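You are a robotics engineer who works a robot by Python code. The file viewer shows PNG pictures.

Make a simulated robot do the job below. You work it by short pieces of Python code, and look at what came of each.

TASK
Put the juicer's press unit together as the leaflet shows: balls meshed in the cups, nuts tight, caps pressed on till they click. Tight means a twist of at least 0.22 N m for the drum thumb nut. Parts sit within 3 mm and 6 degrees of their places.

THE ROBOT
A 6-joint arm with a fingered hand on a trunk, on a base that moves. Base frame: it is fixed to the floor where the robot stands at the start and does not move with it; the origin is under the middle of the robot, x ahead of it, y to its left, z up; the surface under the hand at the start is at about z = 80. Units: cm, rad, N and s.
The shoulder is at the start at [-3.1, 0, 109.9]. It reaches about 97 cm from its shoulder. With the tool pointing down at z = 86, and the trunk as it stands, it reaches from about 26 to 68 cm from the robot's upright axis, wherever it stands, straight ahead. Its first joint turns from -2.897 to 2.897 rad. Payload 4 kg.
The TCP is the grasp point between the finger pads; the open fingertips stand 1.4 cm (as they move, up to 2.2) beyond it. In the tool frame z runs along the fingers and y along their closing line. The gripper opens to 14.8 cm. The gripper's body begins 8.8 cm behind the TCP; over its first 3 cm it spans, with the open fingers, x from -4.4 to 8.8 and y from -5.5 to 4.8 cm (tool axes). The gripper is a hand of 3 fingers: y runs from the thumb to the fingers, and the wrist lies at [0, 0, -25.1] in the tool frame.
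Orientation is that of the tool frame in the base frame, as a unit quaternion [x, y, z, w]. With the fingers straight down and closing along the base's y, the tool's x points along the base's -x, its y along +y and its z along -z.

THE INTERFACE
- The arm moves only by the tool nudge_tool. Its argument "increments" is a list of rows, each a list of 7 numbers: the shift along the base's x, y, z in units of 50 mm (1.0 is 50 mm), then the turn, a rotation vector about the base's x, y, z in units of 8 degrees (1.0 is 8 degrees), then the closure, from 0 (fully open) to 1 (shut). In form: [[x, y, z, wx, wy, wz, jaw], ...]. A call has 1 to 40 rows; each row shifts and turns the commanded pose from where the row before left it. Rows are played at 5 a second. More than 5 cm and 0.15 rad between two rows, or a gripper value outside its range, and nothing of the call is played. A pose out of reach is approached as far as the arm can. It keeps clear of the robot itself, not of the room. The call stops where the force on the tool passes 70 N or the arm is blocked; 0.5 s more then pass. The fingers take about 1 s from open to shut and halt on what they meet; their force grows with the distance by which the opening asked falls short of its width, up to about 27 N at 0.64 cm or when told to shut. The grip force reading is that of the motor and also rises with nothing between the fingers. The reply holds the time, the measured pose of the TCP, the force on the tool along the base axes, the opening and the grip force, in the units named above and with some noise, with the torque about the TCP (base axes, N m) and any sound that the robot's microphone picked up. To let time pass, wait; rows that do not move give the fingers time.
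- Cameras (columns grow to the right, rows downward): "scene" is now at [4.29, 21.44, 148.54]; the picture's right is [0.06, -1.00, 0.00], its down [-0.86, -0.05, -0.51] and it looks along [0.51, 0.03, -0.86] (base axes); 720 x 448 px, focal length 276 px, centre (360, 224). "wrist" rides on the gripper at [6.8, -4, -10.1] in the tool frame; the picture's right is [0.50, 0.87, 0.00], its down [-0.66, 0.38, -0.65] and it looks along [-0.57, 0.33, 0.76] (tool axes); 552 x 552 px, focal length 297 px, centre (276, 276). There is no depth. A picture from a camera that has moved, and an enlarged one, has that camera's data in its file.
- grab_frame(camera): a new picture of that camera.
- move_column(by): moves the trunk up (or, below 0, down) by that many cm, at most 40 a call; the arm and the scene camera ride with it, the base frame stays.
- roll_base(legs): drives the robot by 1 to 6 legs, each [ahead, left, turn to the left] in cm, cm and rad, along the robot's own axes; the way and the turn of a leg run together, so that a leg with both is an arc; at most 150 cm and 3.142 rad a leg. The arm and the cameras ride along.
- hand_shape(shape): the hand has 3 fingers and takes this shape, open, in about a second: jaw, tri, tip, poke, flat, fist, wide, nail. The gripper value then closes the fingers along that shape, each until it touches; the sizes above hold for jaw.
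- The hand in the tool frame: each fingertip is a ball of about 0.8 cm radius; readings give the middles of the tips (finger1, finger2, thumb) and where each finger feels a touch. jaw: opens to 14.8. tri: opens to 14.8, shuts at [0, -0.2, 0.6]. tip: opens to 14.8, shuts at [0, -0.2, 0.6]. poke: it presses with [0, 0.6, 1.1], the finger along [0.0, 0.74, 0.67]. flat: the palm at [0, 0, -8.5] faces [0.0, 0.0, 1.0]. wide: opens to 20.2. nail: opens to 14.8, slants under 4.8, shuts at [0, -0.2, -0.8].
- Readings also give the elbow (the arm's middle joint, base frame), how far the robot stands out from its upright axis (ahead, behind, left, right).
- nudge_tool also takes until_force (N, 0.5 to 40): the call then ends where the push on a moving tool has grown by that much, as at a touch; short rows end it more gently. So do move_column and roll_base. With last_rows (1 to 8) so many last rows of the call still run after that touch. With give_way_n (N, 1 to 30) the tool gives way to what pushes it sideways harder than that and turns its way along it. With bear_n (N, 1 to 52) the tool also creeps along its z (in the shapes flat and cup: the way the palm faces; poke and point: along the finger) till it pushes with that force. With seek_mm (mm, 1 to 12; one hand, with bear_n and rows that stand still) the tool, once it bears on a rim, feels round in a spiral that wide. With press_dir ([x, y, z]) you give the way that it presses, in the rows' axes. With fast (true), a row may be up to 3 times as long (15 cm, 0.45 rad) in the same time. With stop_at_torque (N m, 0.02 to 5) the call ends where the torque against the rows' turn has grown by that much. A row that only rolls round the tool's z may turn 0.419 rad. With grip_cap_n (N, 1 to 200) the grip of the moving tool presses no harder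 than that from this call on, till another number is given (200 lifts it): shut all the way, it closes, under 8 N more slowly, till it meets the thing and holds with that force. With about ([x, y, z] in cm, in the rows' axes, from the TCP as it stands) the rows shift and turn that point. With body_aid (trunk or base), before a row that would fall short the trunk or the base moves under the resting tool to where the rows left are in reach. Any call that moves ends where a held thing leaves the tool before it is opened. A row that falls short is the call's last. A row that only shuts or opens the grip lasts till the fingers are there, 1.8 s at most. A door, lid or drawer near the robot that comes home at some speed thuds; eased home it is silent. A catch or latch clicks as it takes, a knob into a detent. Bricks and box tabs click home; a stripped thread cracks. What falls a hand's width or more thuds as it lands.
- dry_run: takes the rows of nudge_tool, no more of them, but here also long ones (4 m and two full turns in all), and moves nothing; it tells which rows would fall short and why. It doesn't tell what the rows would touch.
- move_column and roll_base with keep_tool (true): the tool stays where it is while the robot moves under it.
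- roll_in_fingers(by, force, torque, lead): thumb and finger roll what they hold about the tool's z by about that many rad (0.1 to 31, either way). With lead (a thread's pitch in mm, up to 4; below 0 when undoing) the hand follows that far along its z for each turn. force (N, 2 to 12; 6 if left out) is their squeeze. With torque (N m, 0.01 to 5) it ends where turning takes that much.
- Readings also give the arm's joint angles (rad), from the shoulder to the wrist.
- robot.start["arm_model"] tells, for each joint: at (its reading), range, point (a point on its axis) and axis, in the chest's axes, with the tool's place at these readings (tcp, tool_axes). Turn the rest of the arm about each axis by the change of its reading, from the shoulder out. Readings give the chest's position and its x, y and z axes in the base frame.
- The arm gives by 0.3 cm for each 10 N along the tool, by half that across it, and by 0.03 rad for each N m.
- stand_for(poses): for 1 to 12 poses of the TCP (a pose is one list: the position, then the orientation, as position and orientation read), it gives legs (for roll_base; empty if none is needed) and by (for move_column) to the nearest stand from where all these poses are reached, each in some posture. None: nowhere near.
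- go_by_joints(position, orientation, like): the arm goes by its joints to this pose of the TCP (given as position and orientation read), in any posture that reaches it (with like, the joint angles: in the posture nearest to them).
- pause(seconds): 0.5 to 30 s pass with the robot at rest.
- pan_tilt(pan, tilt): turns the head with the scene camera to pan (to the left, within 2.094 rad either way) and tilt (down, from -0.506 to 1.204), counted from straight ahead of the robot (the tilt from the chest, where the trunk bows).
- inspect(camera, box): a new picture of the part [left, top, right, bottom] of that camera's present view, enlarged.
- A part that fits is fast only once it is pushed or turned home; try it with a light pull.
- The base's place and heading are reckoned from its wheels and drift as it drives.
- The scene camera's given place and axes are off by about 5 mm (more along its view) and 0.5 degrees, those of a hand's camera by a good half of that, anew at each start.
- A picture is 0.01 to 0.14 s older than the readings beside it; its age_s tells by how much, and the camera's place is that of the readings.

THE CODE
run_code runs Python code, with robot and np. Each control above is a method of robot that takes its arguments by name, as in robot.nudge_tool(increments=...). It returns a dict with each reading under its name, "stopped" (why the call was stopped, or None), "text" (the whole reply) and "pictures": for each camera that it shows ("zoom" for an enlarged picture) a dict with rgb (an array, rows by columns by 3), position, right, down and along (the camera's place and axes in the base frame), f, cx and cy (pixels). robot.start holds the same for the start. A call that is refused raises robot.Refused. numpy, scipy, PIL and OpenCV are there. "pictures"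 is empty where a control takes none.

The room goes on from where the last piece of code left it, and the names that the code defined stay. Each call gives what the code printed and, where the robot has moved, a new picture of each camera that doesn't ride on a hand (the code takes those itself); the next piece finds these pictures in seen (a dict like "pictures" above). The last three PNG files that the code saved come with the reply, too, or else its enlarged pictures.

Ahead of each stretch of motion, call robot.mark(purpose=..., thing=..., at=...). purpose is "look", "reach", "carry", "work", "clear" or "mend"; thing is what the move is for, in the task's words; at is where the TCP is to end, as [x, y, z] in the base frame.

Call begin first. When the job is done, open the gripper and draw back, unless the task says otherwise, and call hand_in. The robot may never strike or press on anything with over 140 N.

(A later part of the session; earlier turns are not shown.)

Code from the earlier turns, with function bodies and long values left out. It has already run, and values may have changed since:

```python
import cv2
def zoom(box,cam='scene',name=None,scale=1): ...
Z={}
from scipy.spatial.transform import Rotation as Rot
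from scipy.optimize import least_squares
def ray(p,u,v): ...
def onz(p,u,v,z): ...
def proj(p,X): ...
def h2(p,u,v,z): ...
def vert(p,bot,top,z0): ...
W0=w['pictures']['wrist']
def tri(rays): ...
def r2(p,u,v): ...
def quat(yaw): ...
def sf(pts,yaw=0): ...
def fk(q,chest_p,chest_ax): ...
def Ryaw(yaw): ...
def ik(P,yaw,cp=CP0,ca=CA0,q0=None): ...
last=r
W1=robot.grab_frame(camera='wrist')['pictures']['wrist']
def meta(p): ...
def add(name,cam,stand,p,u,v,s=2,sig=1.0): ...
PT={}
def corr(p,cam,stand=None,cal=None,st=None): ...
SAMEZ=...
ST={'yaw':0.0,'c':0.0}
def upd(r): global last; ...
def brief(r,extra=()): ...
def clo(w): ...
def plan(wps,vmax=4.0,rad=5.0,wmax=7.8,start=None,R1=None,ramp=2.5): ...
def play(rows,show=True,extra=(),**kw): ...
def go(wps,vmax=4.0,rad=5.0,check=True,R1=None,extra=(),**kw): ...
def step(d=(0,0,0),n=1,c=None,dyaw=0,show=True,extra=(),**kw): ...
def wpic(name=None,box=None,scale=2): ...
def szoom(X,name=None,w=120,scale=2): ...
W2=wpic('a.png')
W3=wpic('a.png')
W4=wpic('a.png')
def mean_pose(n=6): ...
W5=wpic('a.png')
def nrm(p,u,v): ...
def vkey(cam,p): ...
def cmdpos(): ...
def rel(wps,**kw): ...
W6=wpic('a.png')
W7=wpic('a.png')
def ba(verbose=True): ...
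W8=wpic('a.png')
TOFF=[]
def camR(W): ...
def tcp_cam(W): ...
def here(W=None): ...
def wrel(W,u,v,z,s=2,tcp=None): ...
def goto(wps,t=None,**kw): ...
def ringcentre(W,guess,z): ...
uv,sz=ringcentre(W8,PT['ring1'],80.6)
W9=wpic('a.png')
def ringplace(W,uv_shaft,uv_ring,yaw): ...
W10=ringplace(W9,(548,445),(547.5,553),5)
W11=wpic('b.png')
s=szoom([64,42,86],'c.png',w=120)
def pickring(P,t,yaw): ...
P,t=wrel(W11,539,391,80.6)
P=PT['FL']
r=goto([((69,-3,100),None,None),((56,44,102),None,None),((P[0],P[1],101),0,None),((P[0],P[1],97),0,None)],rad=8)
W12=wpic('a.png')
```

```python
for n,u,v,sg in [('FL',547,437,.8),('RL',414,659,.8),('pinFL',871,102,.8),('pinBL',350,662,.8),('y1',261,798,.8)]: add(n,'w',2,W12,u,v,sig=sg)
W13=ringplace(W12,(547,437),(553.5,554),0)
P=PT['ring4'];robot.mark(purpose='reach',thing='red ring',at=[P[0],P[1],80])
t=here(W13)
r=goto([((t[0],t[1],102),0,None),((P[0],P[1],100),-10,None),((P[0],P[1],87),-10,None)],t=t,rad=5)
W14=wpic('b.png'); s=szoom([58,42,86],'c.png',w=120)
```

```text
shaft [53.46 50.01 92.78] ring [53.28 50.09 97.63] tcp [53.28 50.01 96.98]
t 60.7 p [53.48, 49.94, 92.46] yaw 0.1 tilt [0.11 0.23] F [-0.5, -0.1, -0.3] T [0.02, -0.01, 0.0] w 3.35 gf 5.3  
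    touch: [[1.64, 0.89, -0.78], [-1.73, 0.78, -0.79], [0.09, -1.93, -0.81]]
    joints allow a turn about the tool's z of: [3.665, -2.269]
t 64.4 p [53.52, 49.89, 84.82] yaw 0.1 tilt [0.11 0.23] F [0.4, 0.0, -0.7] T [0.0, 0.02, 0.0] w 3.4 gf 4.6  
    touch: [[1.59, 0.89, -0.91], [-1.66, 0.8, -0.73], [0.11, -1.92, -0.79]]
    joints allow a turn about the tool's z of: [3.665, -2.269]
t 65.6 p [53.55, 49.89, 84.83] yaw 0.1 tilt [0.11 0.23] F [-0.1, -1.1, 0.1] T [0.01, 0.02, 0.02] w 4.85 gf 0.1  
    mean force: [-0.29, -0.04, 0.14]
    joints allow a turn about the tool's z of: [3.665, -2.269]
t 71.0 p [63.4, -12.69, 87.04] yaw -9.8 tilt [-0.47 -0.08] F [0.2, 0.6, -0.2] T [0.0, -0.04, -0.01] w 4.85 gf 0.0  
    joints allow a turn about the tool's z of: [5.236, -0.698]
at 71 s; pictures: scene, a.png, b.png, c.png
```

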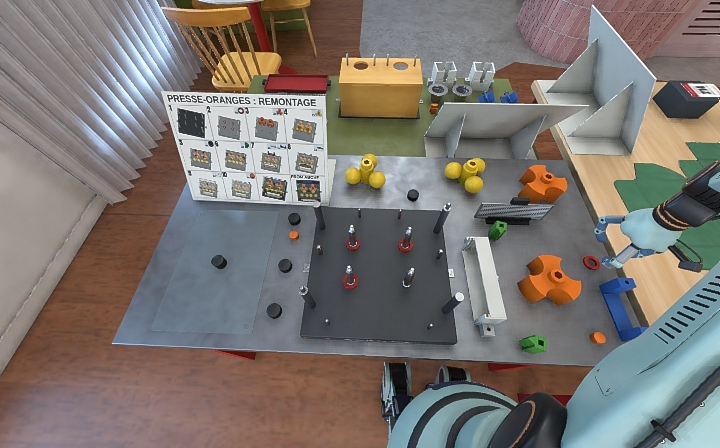

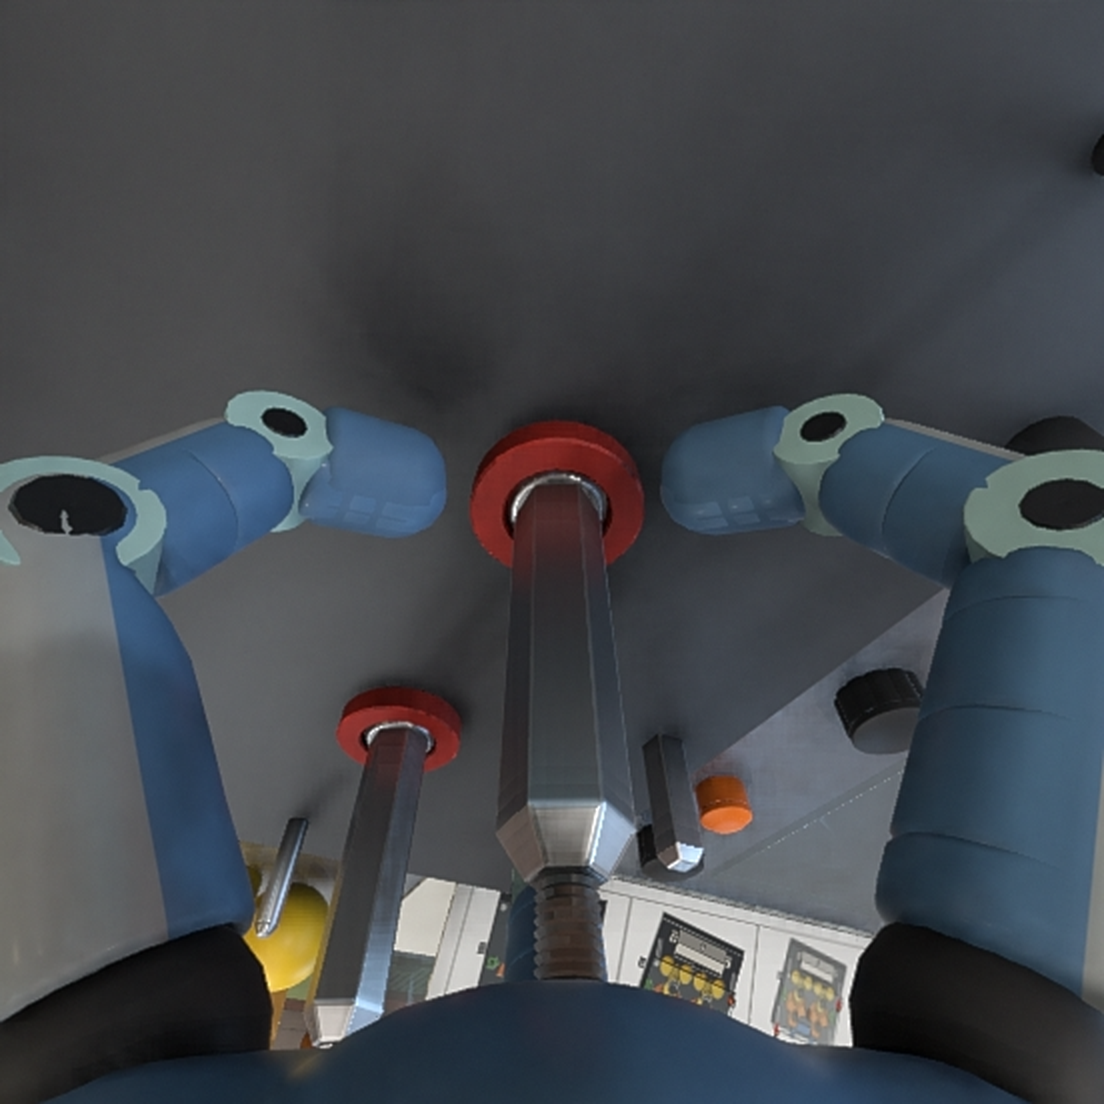

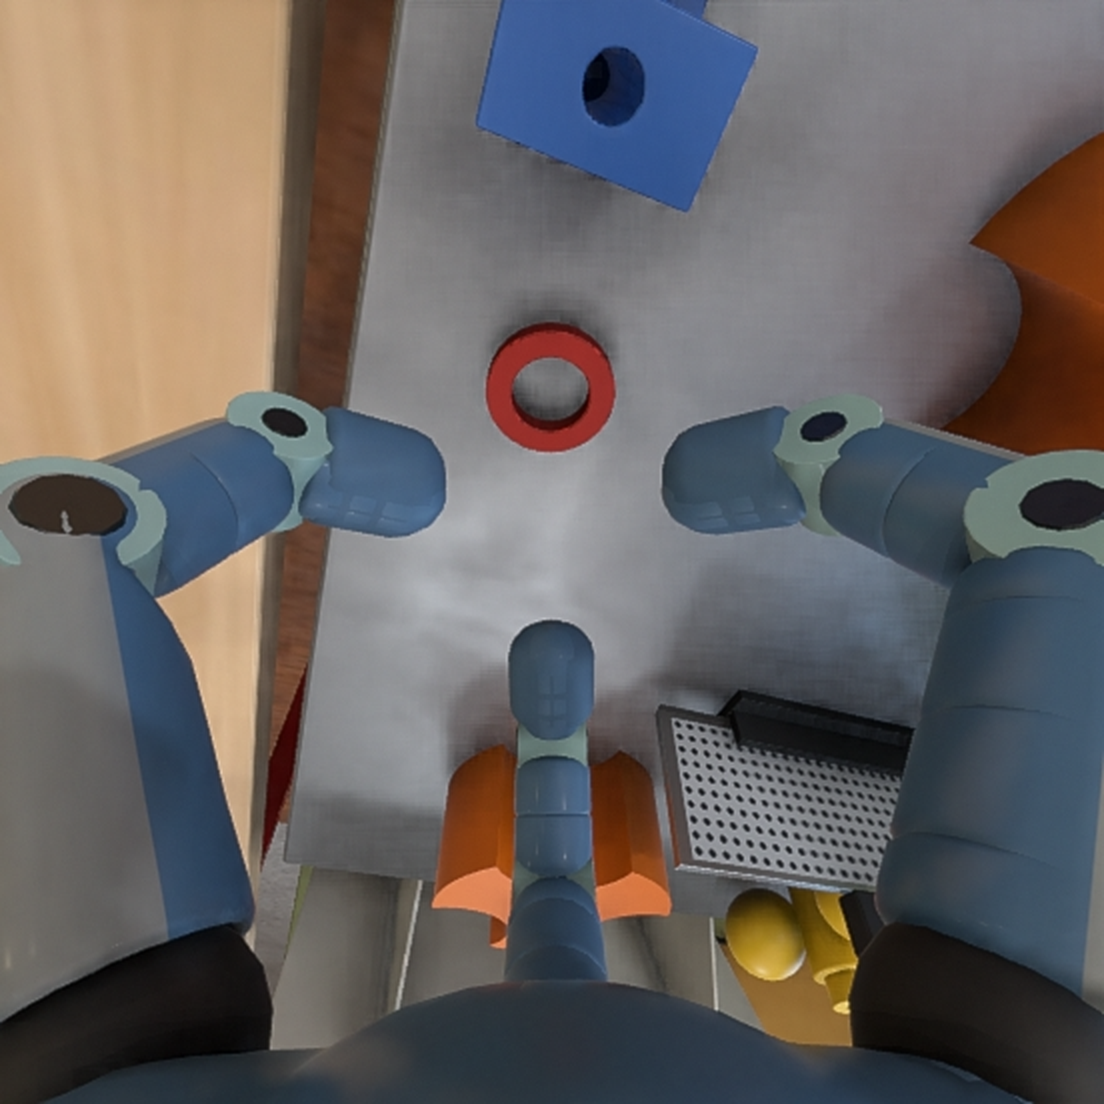

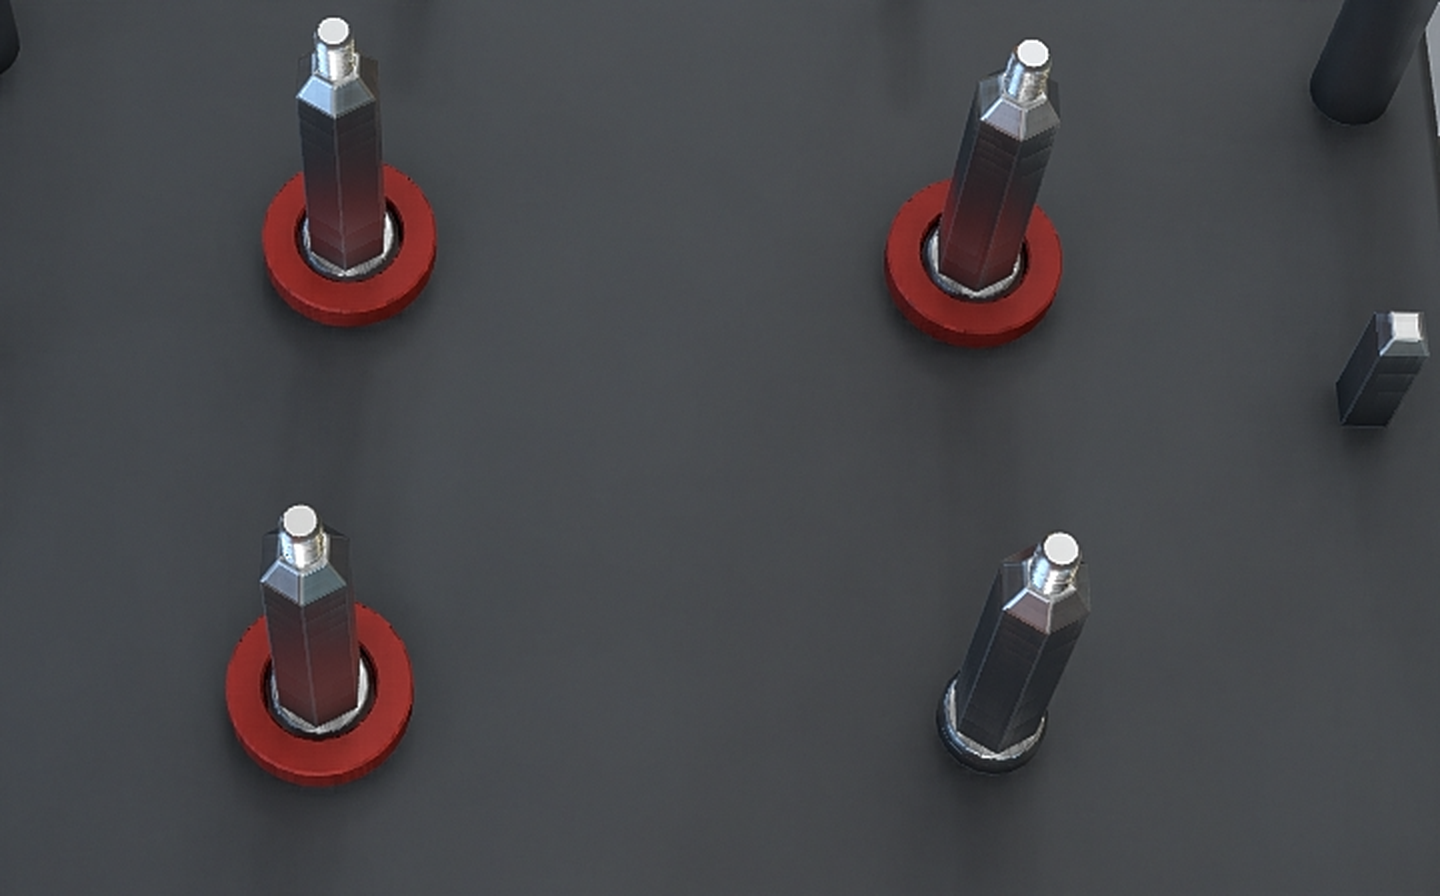

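```python
add('ringFL','w',2,W13,557,506,sig=.8);add('ringFL','s',2,s,319,687);add('sqL','w',2,W13,682,864,sig=1);add('ring4','w',2,W14,550,391,sig=.6);add('blueB','w',2,W14,613,86,sig=1)
SAMEZ[-1].append('ringFL')
P,t=wrel(W14,550,391,80.6);print(P,t,PT['ring4'])
for z in (101,92,84.8): print(robot.dry_run(increments=[np.r_[(np.r_[PT['FR'][:2],z]-t)/5,0,0,-1.2,ST['c']].tolist()])['text'].split('\n')[0])
r=pickring(P,t,-10)
assert 3.2<r['grip_width']<3.8
P=PT['FR'];robot.mark(purpose='carry',thing='red ring',at=[P[0],P[1],84.8])
r=goto([((63.3,-12,100),None,None),((56,30,102),None,None),((P[0],P[1],101),-20,None),((P[0],P[1],97),-20,None)],rad=8)
W15=wpic('a.png')
```

```text
[ 63.21 -12.64  80.6 ] [ 63.37 -12.62  87.04] [ 63.3 -12.6  80.6]
every row is in reach
every row is in reach
every row is in reach
t 72.4 p [63.29, -12.65, 80.69] yaw -10.3 tilt [0. 0.] F [0.4, 0.4, 0.4] T [0.01, 0.0, 0.01] w 4.85 gf 0.1  
    joints allow a turn about the tool's z of: [5.236, -0.698]
t 75.4 p [63.25, -12.71, 80.04] yaw -10.3 tilt [0. 0.] F [-0.7, 1.0, 2.9] T [-0.01, -0.01, 0.01] w 3.43 gf 4.8  
    mean force: [-0.24, -0.12, 1.36]
    touch: [[1.58, 0.93, -0.66], [-1.72, 1.11, -0.7], [0.0, -2.02, -0.69]]
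    joints allow a turn about the tool's z of: [5.236, -0.698]
t 80.5 p [53.66, 36.4, 96.97] yaw -19.7 tilt [ 0.3  -0.28] F [0.6, 0.2, 0.4] T [-0.03, 0.01, 0.01] w 3.33 gf 4.9  
    touch: [[1.44, 0.88, -0.9], [-1.72, 0.8, -0.87], [-0.07, -1.92, -0.9]]
    joints allow a turn about the tool's z of: [3.665, -2.269]
at 80 s; pictures: scene, a.png
```

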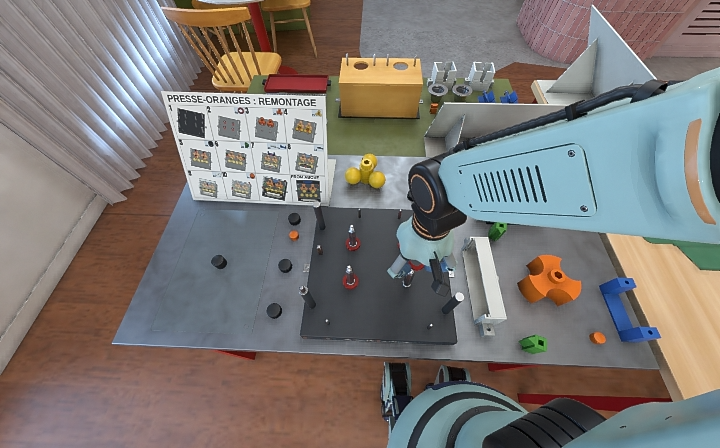

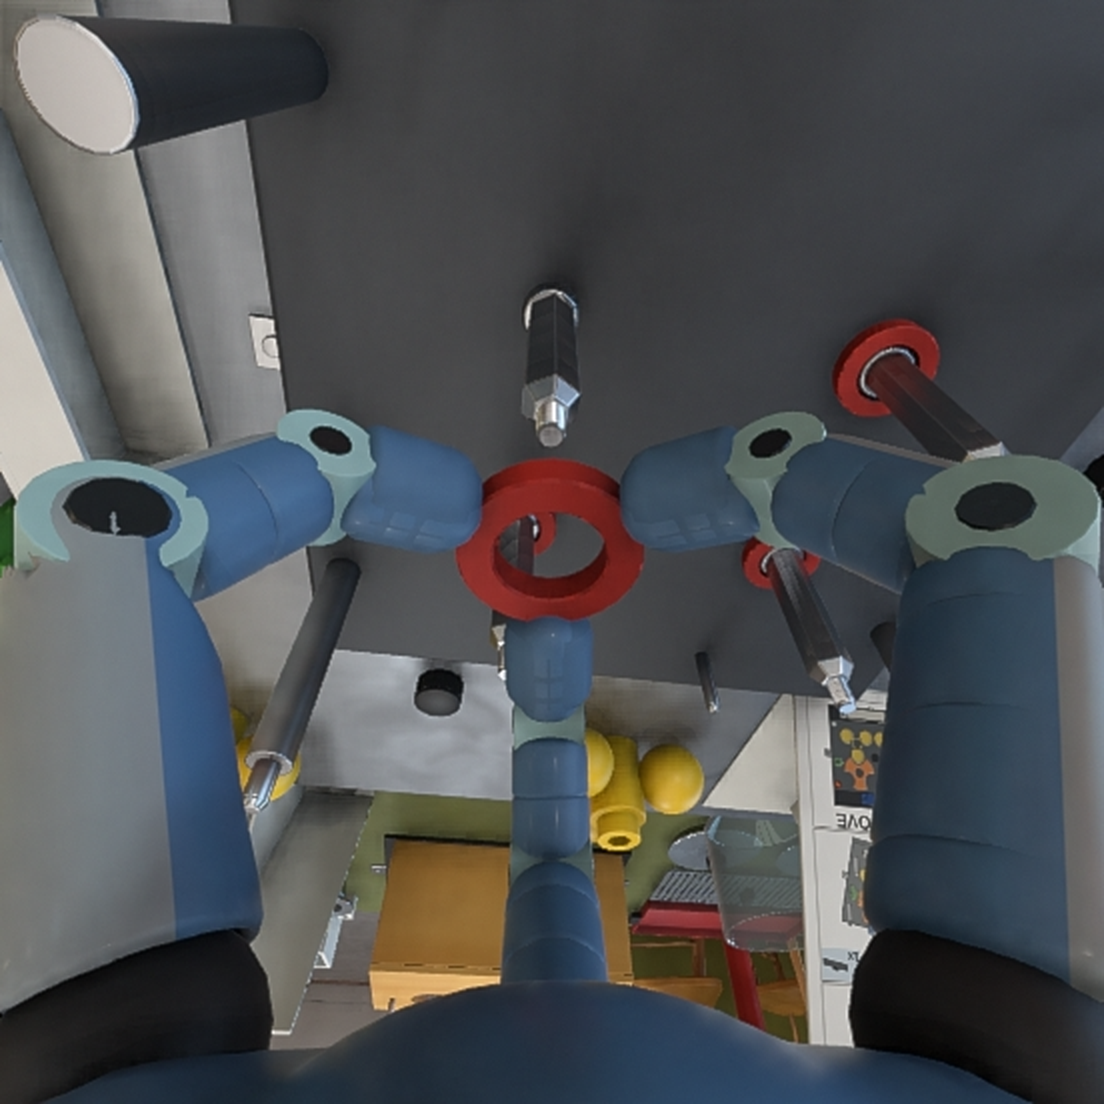

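```python
for n,u,v,sg in [('FR',551,435,.8),('postFR',78,83,1.5),('RL',847,708,1),('y1',619,838,.8),('pinBL',714,709,.8),('nut1',437,701,1)]: add(n,'w',2,W15,u,v,sig=sg)
W16=ringplace(W15,(551,435),(550.5,554),-20)
t=here(W16)
r=goto([((t[0],t[1],100),-20,None)],t=t)
add('ringFR','w',2,W16,0,0) if False else None
res=ba()
for n in ['RL','RR','FL','FR','o1','o2','y1','y2','nut1','postFR','postRR','postRL','postFL']: print(n,PT[n])
def drumfit(p,cam,stand,pts,c):
    q=corr(meta(p),cam,stand)
    z=least_squares(lambda z:np.mean([h2(q,u,v,z[0]) for u,v in pts],0)[:2]-c[:2],[85.5]).x[0]
    X=np.array([h2(q,u,v,z) for u,v in pts]);m=X.mean(0);d=X-m
    a=np.degrees(np.arctan2(d[:,1],d[:,0]))
    print('z',round(z,2),'c',m,'R',np.linalg.norm(d,axis=1),'ang',a)
drumfit(Z['r2'],'s',0,[(388,45),(615,67),(749,241),(638,390),(380,363),(265,193)],PT['o2'])
drumfit(Z['r1'],'s',0,[(867,150),(1049,127),(1213,227),(1180,349),(975,375),(826,275)],PT['o1'])
q=corr(meta(W1),'w',1);print('hub',np.linalg.norm(h2(q,539,134,PT['o2'][2])-h2(q,602,134,PT['o2'][2])))
q=corr(meta(Z['r2']),'s',0);X=np.array([h2(q,u,v,PT['o2'][2]) for u,v in [(520,142),(556,160),(556,190),(521,203),(486,186),(485,154)]]);d=X-X.mean(0);print('hex',np.linalg.norm(d,axis=1),np.degrees(np.arctan2(d[:,1],d[:,0])))
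s=szoom([58,42,86],'c.png',w=150)
```

```text
shaft [53.73 36.48 92.78] ring [53.67 36.44 97.64] tcp [53.63 36.43 96.99]
t 81.5 p [53.77, 36.49, 92.34] yaw -20.1 tilt [-0.3   0.29] F [-0.1, 0.0, -0.2] T [0.01, 0.02, 0.01] w 3.37 gf 4.7  
    touch: [[1.61, 0.8, -0.76], [-1.55, 0.91, -0.86], [-0.03, -1.91, -0.96]]
    joints allow a turn about the tool's z of: [3.665, -2.269]
t 85.1 p [53.6, 36.51, 84.79] yaw -20.1 tilt [-0.17  0.38] F [1.2, 0.5, -0.2] T [-0.03, 0.01, 0.02] w 3.36 gf 4.7  
    touch: [[1.59, 0.74, -0.84], [-1.62, 0.92, -0.86], [0.04, -1.87, -0.93]]
    joints allow a turn about the tool's z of: [3.665, -2.443]
t 86.3 p [53.6, 36.5, 84.8] yaw -20.3 tilt [-0.17  0.38] F [0.1, -0.1, -0.2] T [-0.01, 0.03, 0.01] w 4.84 gf 0.1  
    mean force: [0.09, -0.13, 0.08]
    joints allow a turn about the tool's z of: [3.665, -2.443]
t 88.0 p [53.5, 36.45, 99.96] yaw -20.0 tilt [-0.02 -0.11] F [-0.2, -0.4, 0.2] T [0.01, 0.01, -0.02] w 4.84 gf 0.0  
    joints allow a turn about the tool's z of: [3.665, -2.269]
rms 0.38 S [-0.06  0.48 -0.21] [ 0.09 -0.77 -0.06] W [-0.13 -0.13  0.35] [0.38 0.3  0.31] {0: ([0.15, 0.45], -0.05), 1: ([-0.03, 0.06], -0.01), 2: ([0.0, 0.0], 0.0)}
RL [63.68 50.17 92.84]
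RR [63.93 36.61 92.84]
FL [53.52 49.98 92.84]
FR [53.76 36.43 92.85]
o1 [86.46 -4.15 87.33]
o2 [56.52  2.02 87.33]
y1 [89.46 48.06 87.14]
y2 [90.52 16.63 87.14]
nut1 [82.73 33.43 81.48]
postFR [47.92 27.64 94.52]
postRR [68.86 28.03 96.36]
postRL [68.29 58.93 94.52]
postFL [47.34 58.55 96.36]
z 85.83 c [56.52  2.02 85.83] R [5.79 5.77 5.78 5.77 5.76 5.76] ang [  25.15  -32.71  -95.02 -152.77  145.01   87.32]
z 85.8 c [86.45 -4.21 85.8 ] R [5.76 5.76 5.84 5.76 5.75 5.76] ang [  43.27  -15.01  -77.48 -134.95  162.32  104.79]
hub 3.1171573633767924
hex [0.95 0.97 0.93 0.94 0.97 0.95] [  -4.01  -63.44 -121.95  175.56  118.79   56.95]
at 88 s; pictures: scene, a.png, c.png
```

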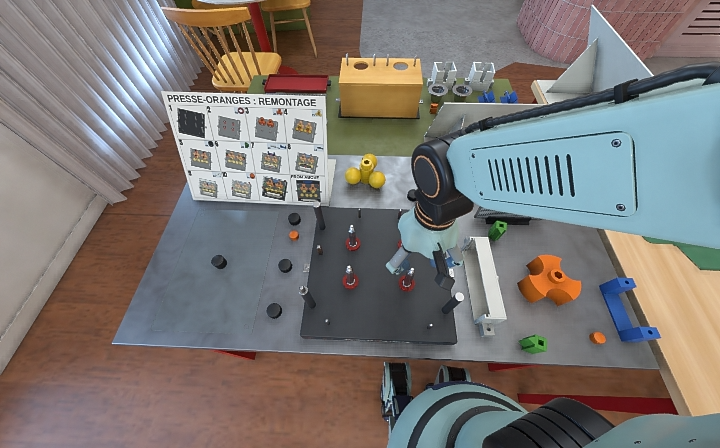

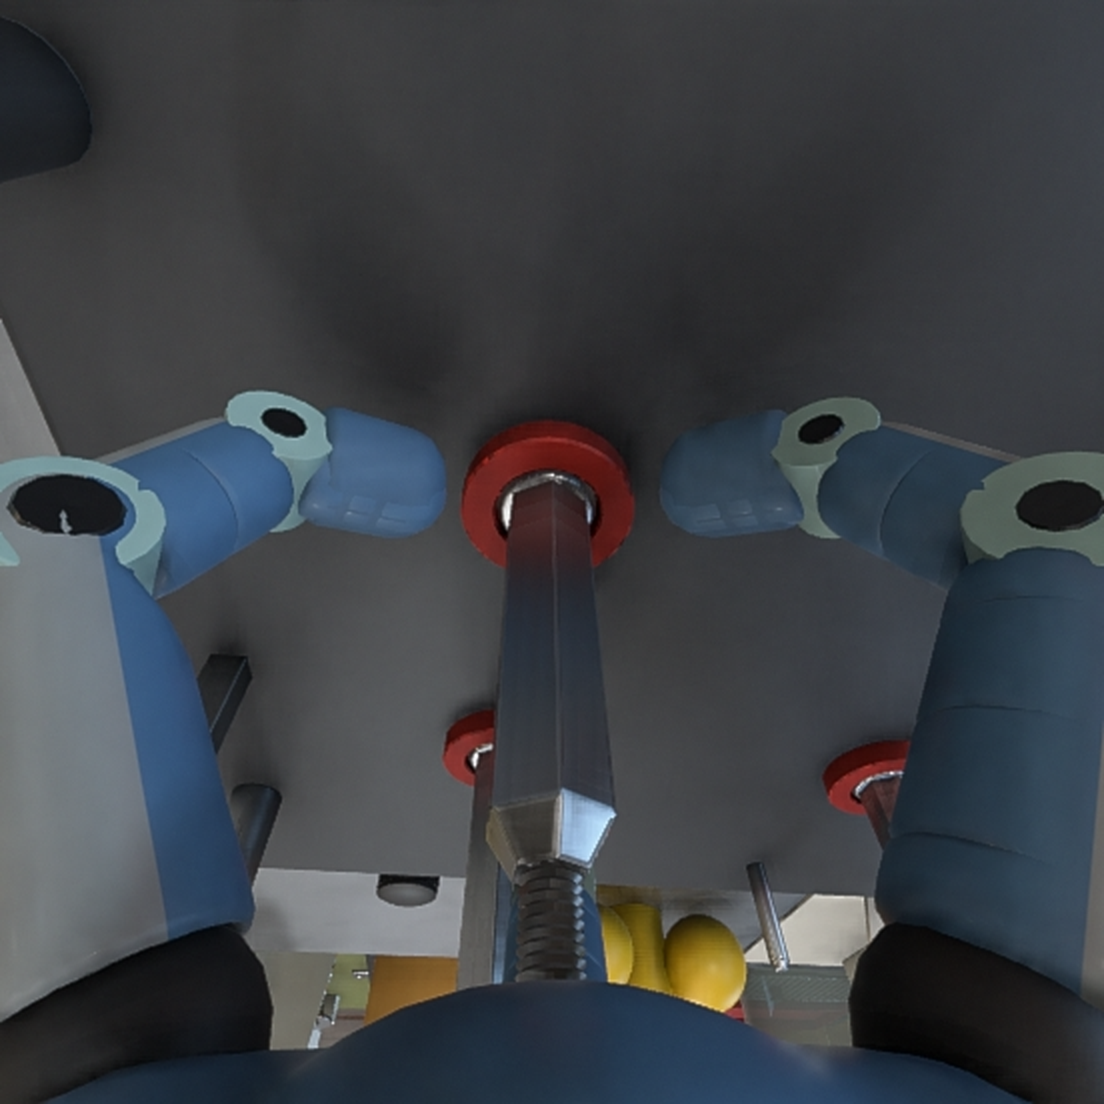

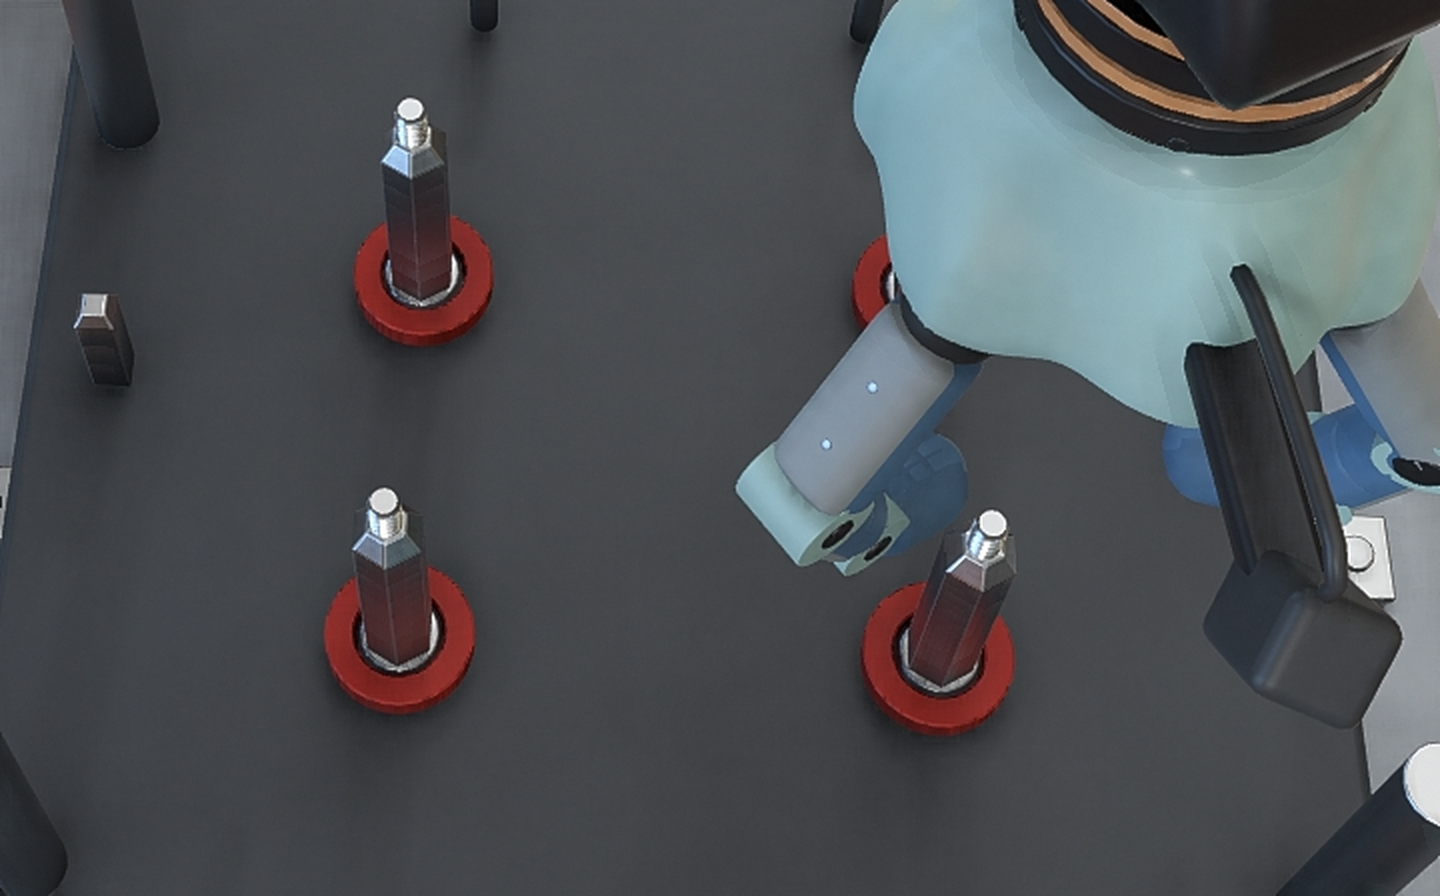

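```python
P=PT['o2'];robot.mark(purpose='reach',thing='orange cup drum',at=[P[0],P[1],87.3])
upd(robot.hand_shape(shape='tip'));ST['c']=0.0
r=goto([((55,22,101.5),None,None),((P[0],P[1],100),-34,clo(5.5)),((P[0],P[1],91.5),-34,clo(4.6))],rad=6,extra=('fingertips',))
W17=wpic('a.png');s=szoom([P[0],P[1],91],'b.png',w=150)
```

```text
t 92.0 p [56.7, 2.07, 91.64] yaw -33.6 tilt [0.29 0.15] F [0.4, -0.1, -0.2] T [0.01, 0.0, 0.03] w 4.63 gf 0.1  
    fingertips: [[2.72, 1.59, 0.66], [-2.67, 1.64, 0.57], [0.02, -3.09, 0.64]]
    joints allow a turn about the tool's z of: [4.712, -1.222]
at 92 s; pictures: scene, a.png, b.png
```

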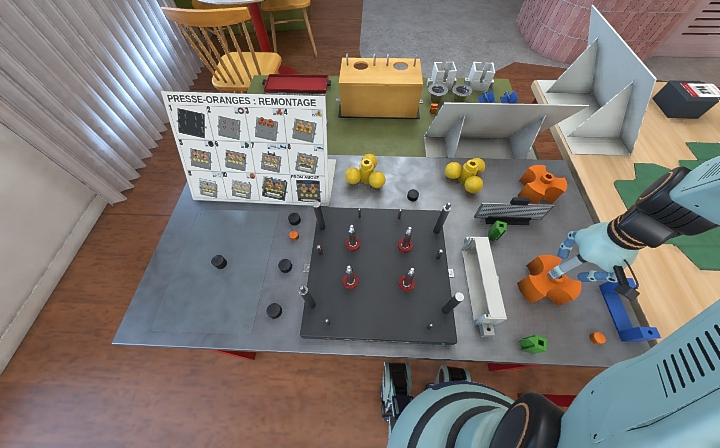

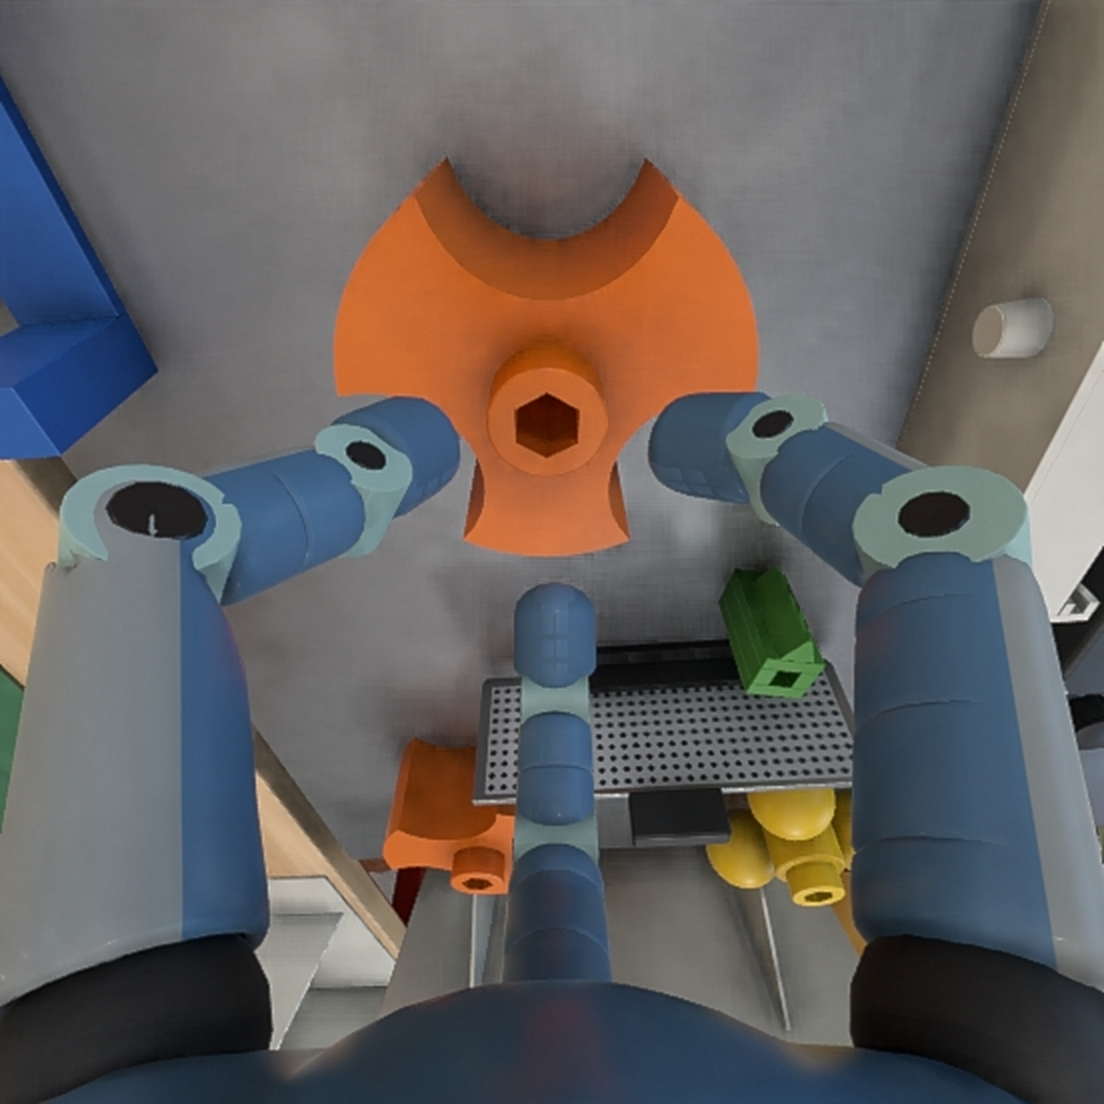

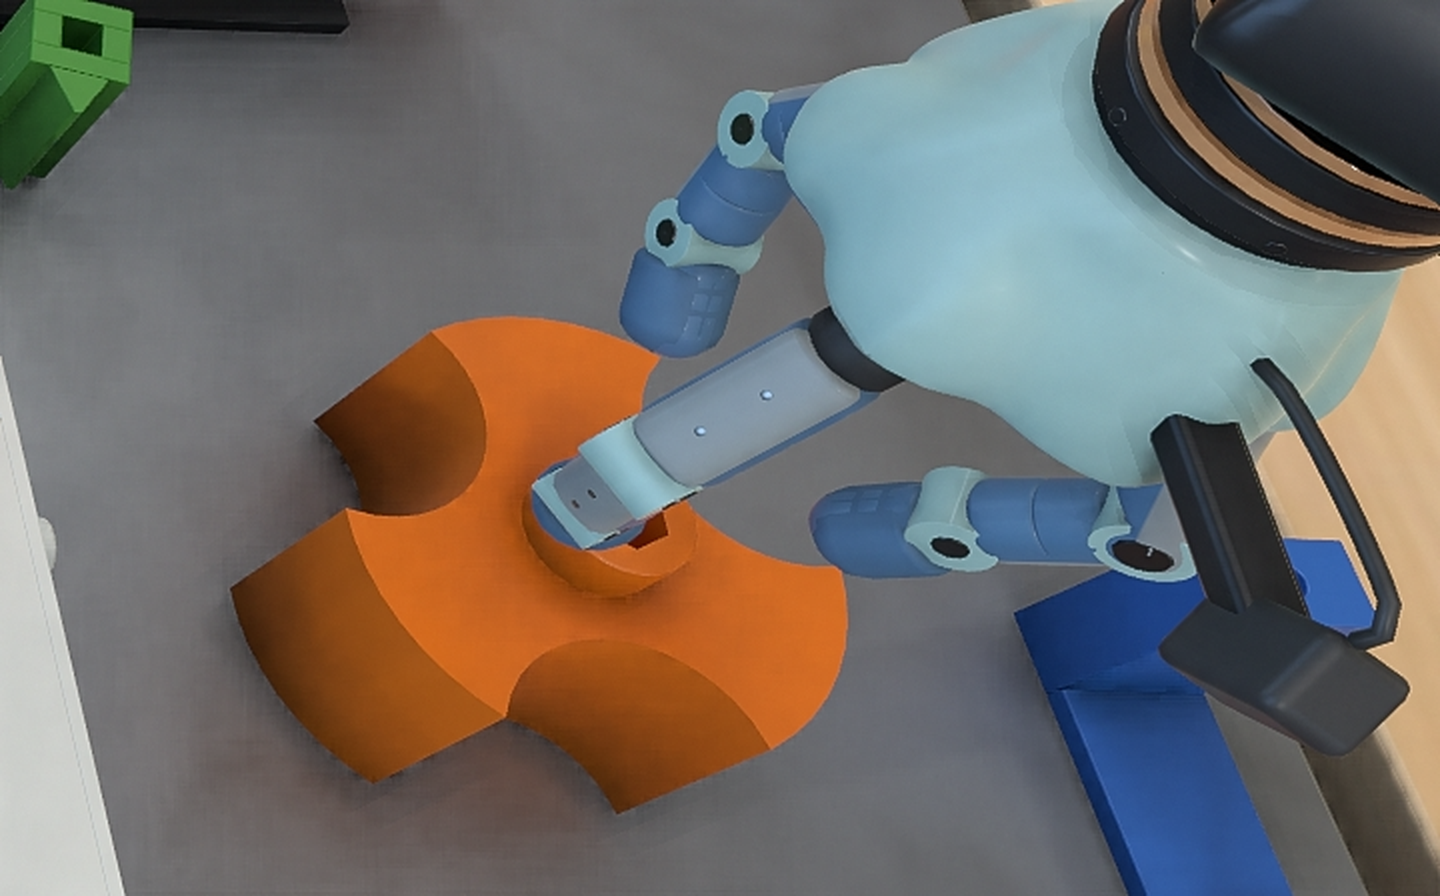

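```python
add('o2','w',2,W17,547,425,sig=.6);add('g1','w',2,W17,785,678,sig=.8);add('y2','w',2,W17,817,894,sig=.8);add('o1','w',2,W17,478,883,sig=.8);add('g1','s',2,s,81,35)
P,t=wrel(W17,547,425,87.33);print(P,t)
goto([((P[0],P[1],89.3),-34,None),((P[0],P[1],87.8),-34,None)],t=t,vmax=2.5)
r=step((0,0,-1.0),n=5,until_force=2)
r=step((0,0,0.08),n=1,show=False)
r=step(n=3,c=1.0,grip_cap_n=15,extra=('fingertips',))
r=step((0,0,3),n=3,extra=('fingertips',))
W18=wpic('a.png')
```

```text
[56.6   1.96 87.33] [56.66  2.06 91.61]
t 93.2 p [56.54, 2.03, 87.87] yaw -34.1 tilt [-0.22  0.07] F [-0.5, 0.1, 0.5] T [0.0, 0.03, -0.02] w 4.61 gf 0.0  
    joints allow a turn about the tool's z of: [4.712, -1.222]
t 94.3 p [56.53, 2.0, 87.56] yaw -34.1 tilt [-0.08  0.14] F [1.1, 0.4, 0.8] T [0.01, 0.02, 0.01] w 4.61 gf 0.0 STOP: stopped in row 3: the force on the tool changed by as much as was asked; the commanded pose now lies on the row's line, as far along as the tool got
    touch: [[2.55, 1.59, 1.51], -, -]
    joints allow a turn about the tool's z of: [4.712, -1.222]
    stopped in row 3: the force on the tool changed by as much as was asked; the commanded pose now lies on the row's line, as far along as the tool got
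t 96.5 p [56.45, 1.98, 87.62] yaw -34.1 tilt [-0.22  0.07] F [0.6, -0.5, -0.1] T [-0.06, -0.02, 0.02] w 2.99 gf 10.4  
    mean force: [-0.13, -0.27, 0.39]
    fingertips: [[1.84, 1.2, 0.68], [-1.85, 1.0, 0.46], [0.05, -2.3, 0.64]]
    touch: [[1.57, 0.72, 0.58], [-1.24, 0.81, 0.5], [0.11, -1.75, 0.59]]
    joints allow a turn about the tool's z of: [4.712, -1.222]
t 97.6 p [56.54, 1.79, 90.63] yaw -34.1 tilt [-0.08  0.14] F [-0.1, 0.4, -3.5] T [-0.01, 0.02, 0.0] w 2.95 gf 15.1  
    fingertips: [[1.97, 1.06, 0.63], [-1.74, 0.94, 0.53], [0.05, -2.3, 0.64]]
    touch: [[1.63, 0.69, 0.53], [-1.32, 0.77, 0.46], [0.09, -1.75, 0.64]]
    joints allow a turn about the tool's z of: [4.712, -1.222]
at 98 s; pictures: scene, a.png
```

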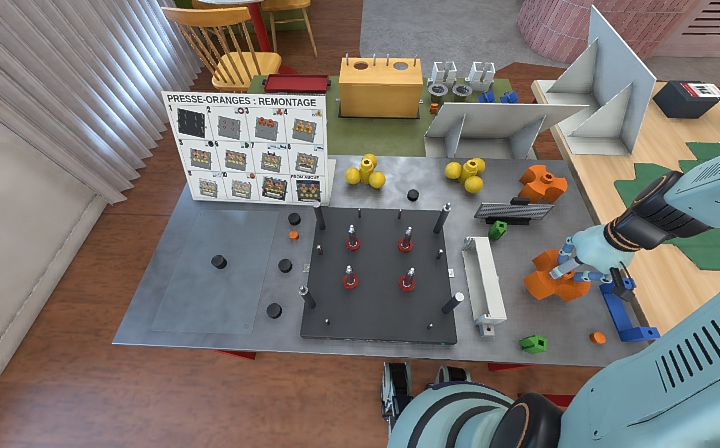

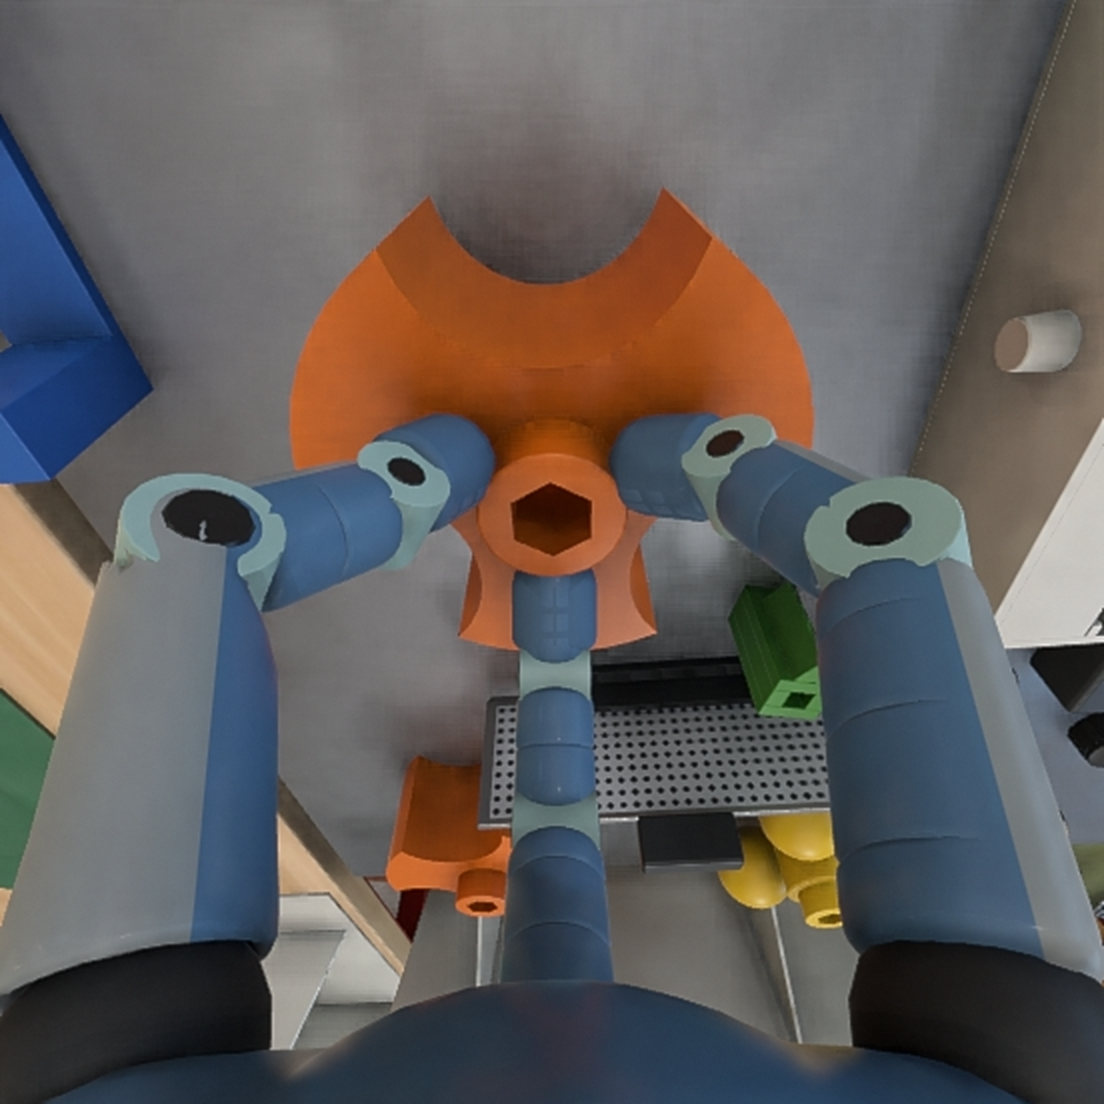

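```python
def pnp(q,model,uvs,x0,s=2,prior_tilt=None):
    model=np.array(model,float);uvs=np.array(uvs,float)/s
    def f(x):
        R=Rot.from_rotvec([x[3],x[4],0])*Rot.from_euler('z',x[5])
        e=(proj(q,R.apply(model)+x[:3])-uvs).ravel()
        return e if prior_tilt is None else np.r_[e,x[3:5]/prior_tilt*0.5]
    o=least_squares(f,x0);x=o.x;R=Rot.from_rotvec([x[3],x[4],0])*Rot.from_euler('z',x[5])
    print('pnp pos',x[:3],'axis lean',np.degrees(R.apply([0,0,1])[:2]),'yaw %.2f'%np.degrees(x[5]),'rms %.2f'%np.sqrt(np.mean(o.fun**2)))
    return x[:3],R
def wcam(W,t=None):
    q=corr(meta(W),'w');t=here(W) if t is None else t;q['position']=q['position']+t-tcp_cam(W);return q,t
def pol(r,a,z): return [r*np.cos(np.radians(a)),r*np.sin(np.radians(a)),z]
DM=[pol(5.77,-148.9,-1.5),pol(5.77,148.9,-1.5),pol(5.77,-148.9,-7.35),pol(5.77,148.9,-7.35),pol(5.77,-28.9,-1.5),pol(5.77,28.9,-1.5),[0,0,0]]
q=corr(meta(W17),'w');pnp(q,DM,[(415,196),(679,196),(446,156),(646,157),(464,541),(630,539),(547,425)],np.r_[PT['o2'],0,0,0])
q,t=wcam(W18);c,R=pnp(q,DM,[(377,250),(711,236),(429,196),(664,188),(458,634),(657,633),(551.5,518.5)],np.r_[t,0,0,0]);print(t,c-t)
dy=1.1-R.as_euler('zyx',degrees=True)[0];yaw=ST['yaw']+dy;print(yaw)
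P=PT['RL'];robot.mark(purpose='carry',thing='orange cup drum',at=[P[0],P[1],91.7])
r=goto([((57,4,105),None,None),((58.5,30,106),None,None),((P[0],P[1],106),yaw,None),((P[0],P[1],101.8),yaw,None)],t=t,rad=8,vmax=3.5)
W19=wpic('a.png');s=szoom([P[0],P[1],95],'b.png',w=120)
```

```text
pnp pos [56.51  2.04 87.5 ] axis lean [0.03 0.01] yaw -3.88 rms 0.32
pnp pos [56.5   1.85 90.41] axis lean [-1.54 -0.56] yaw -2.33 rms 0.44
[56.59  1.88 90.62] [-0.09 -0.03 -0.21]
-30.655142528487414
t 102.1 p [63.95, 50.43, 101.83] yaw -31.0 tilt [-0.14 -0.08] F [-0.8, -0.2, -4.0] T [0.02, 0.01, -0.01] w 2.91 gf 14.5  
    touch: [[1.7, 0.49, 0.55], [-1.07, 0.48, 0.35], [-0.06, -1.75, 0.56]]
    joints allow a turn about the tool's z of: [3.316, -2.618]
at 102 s; pictures: scene, a.png, b.png
```

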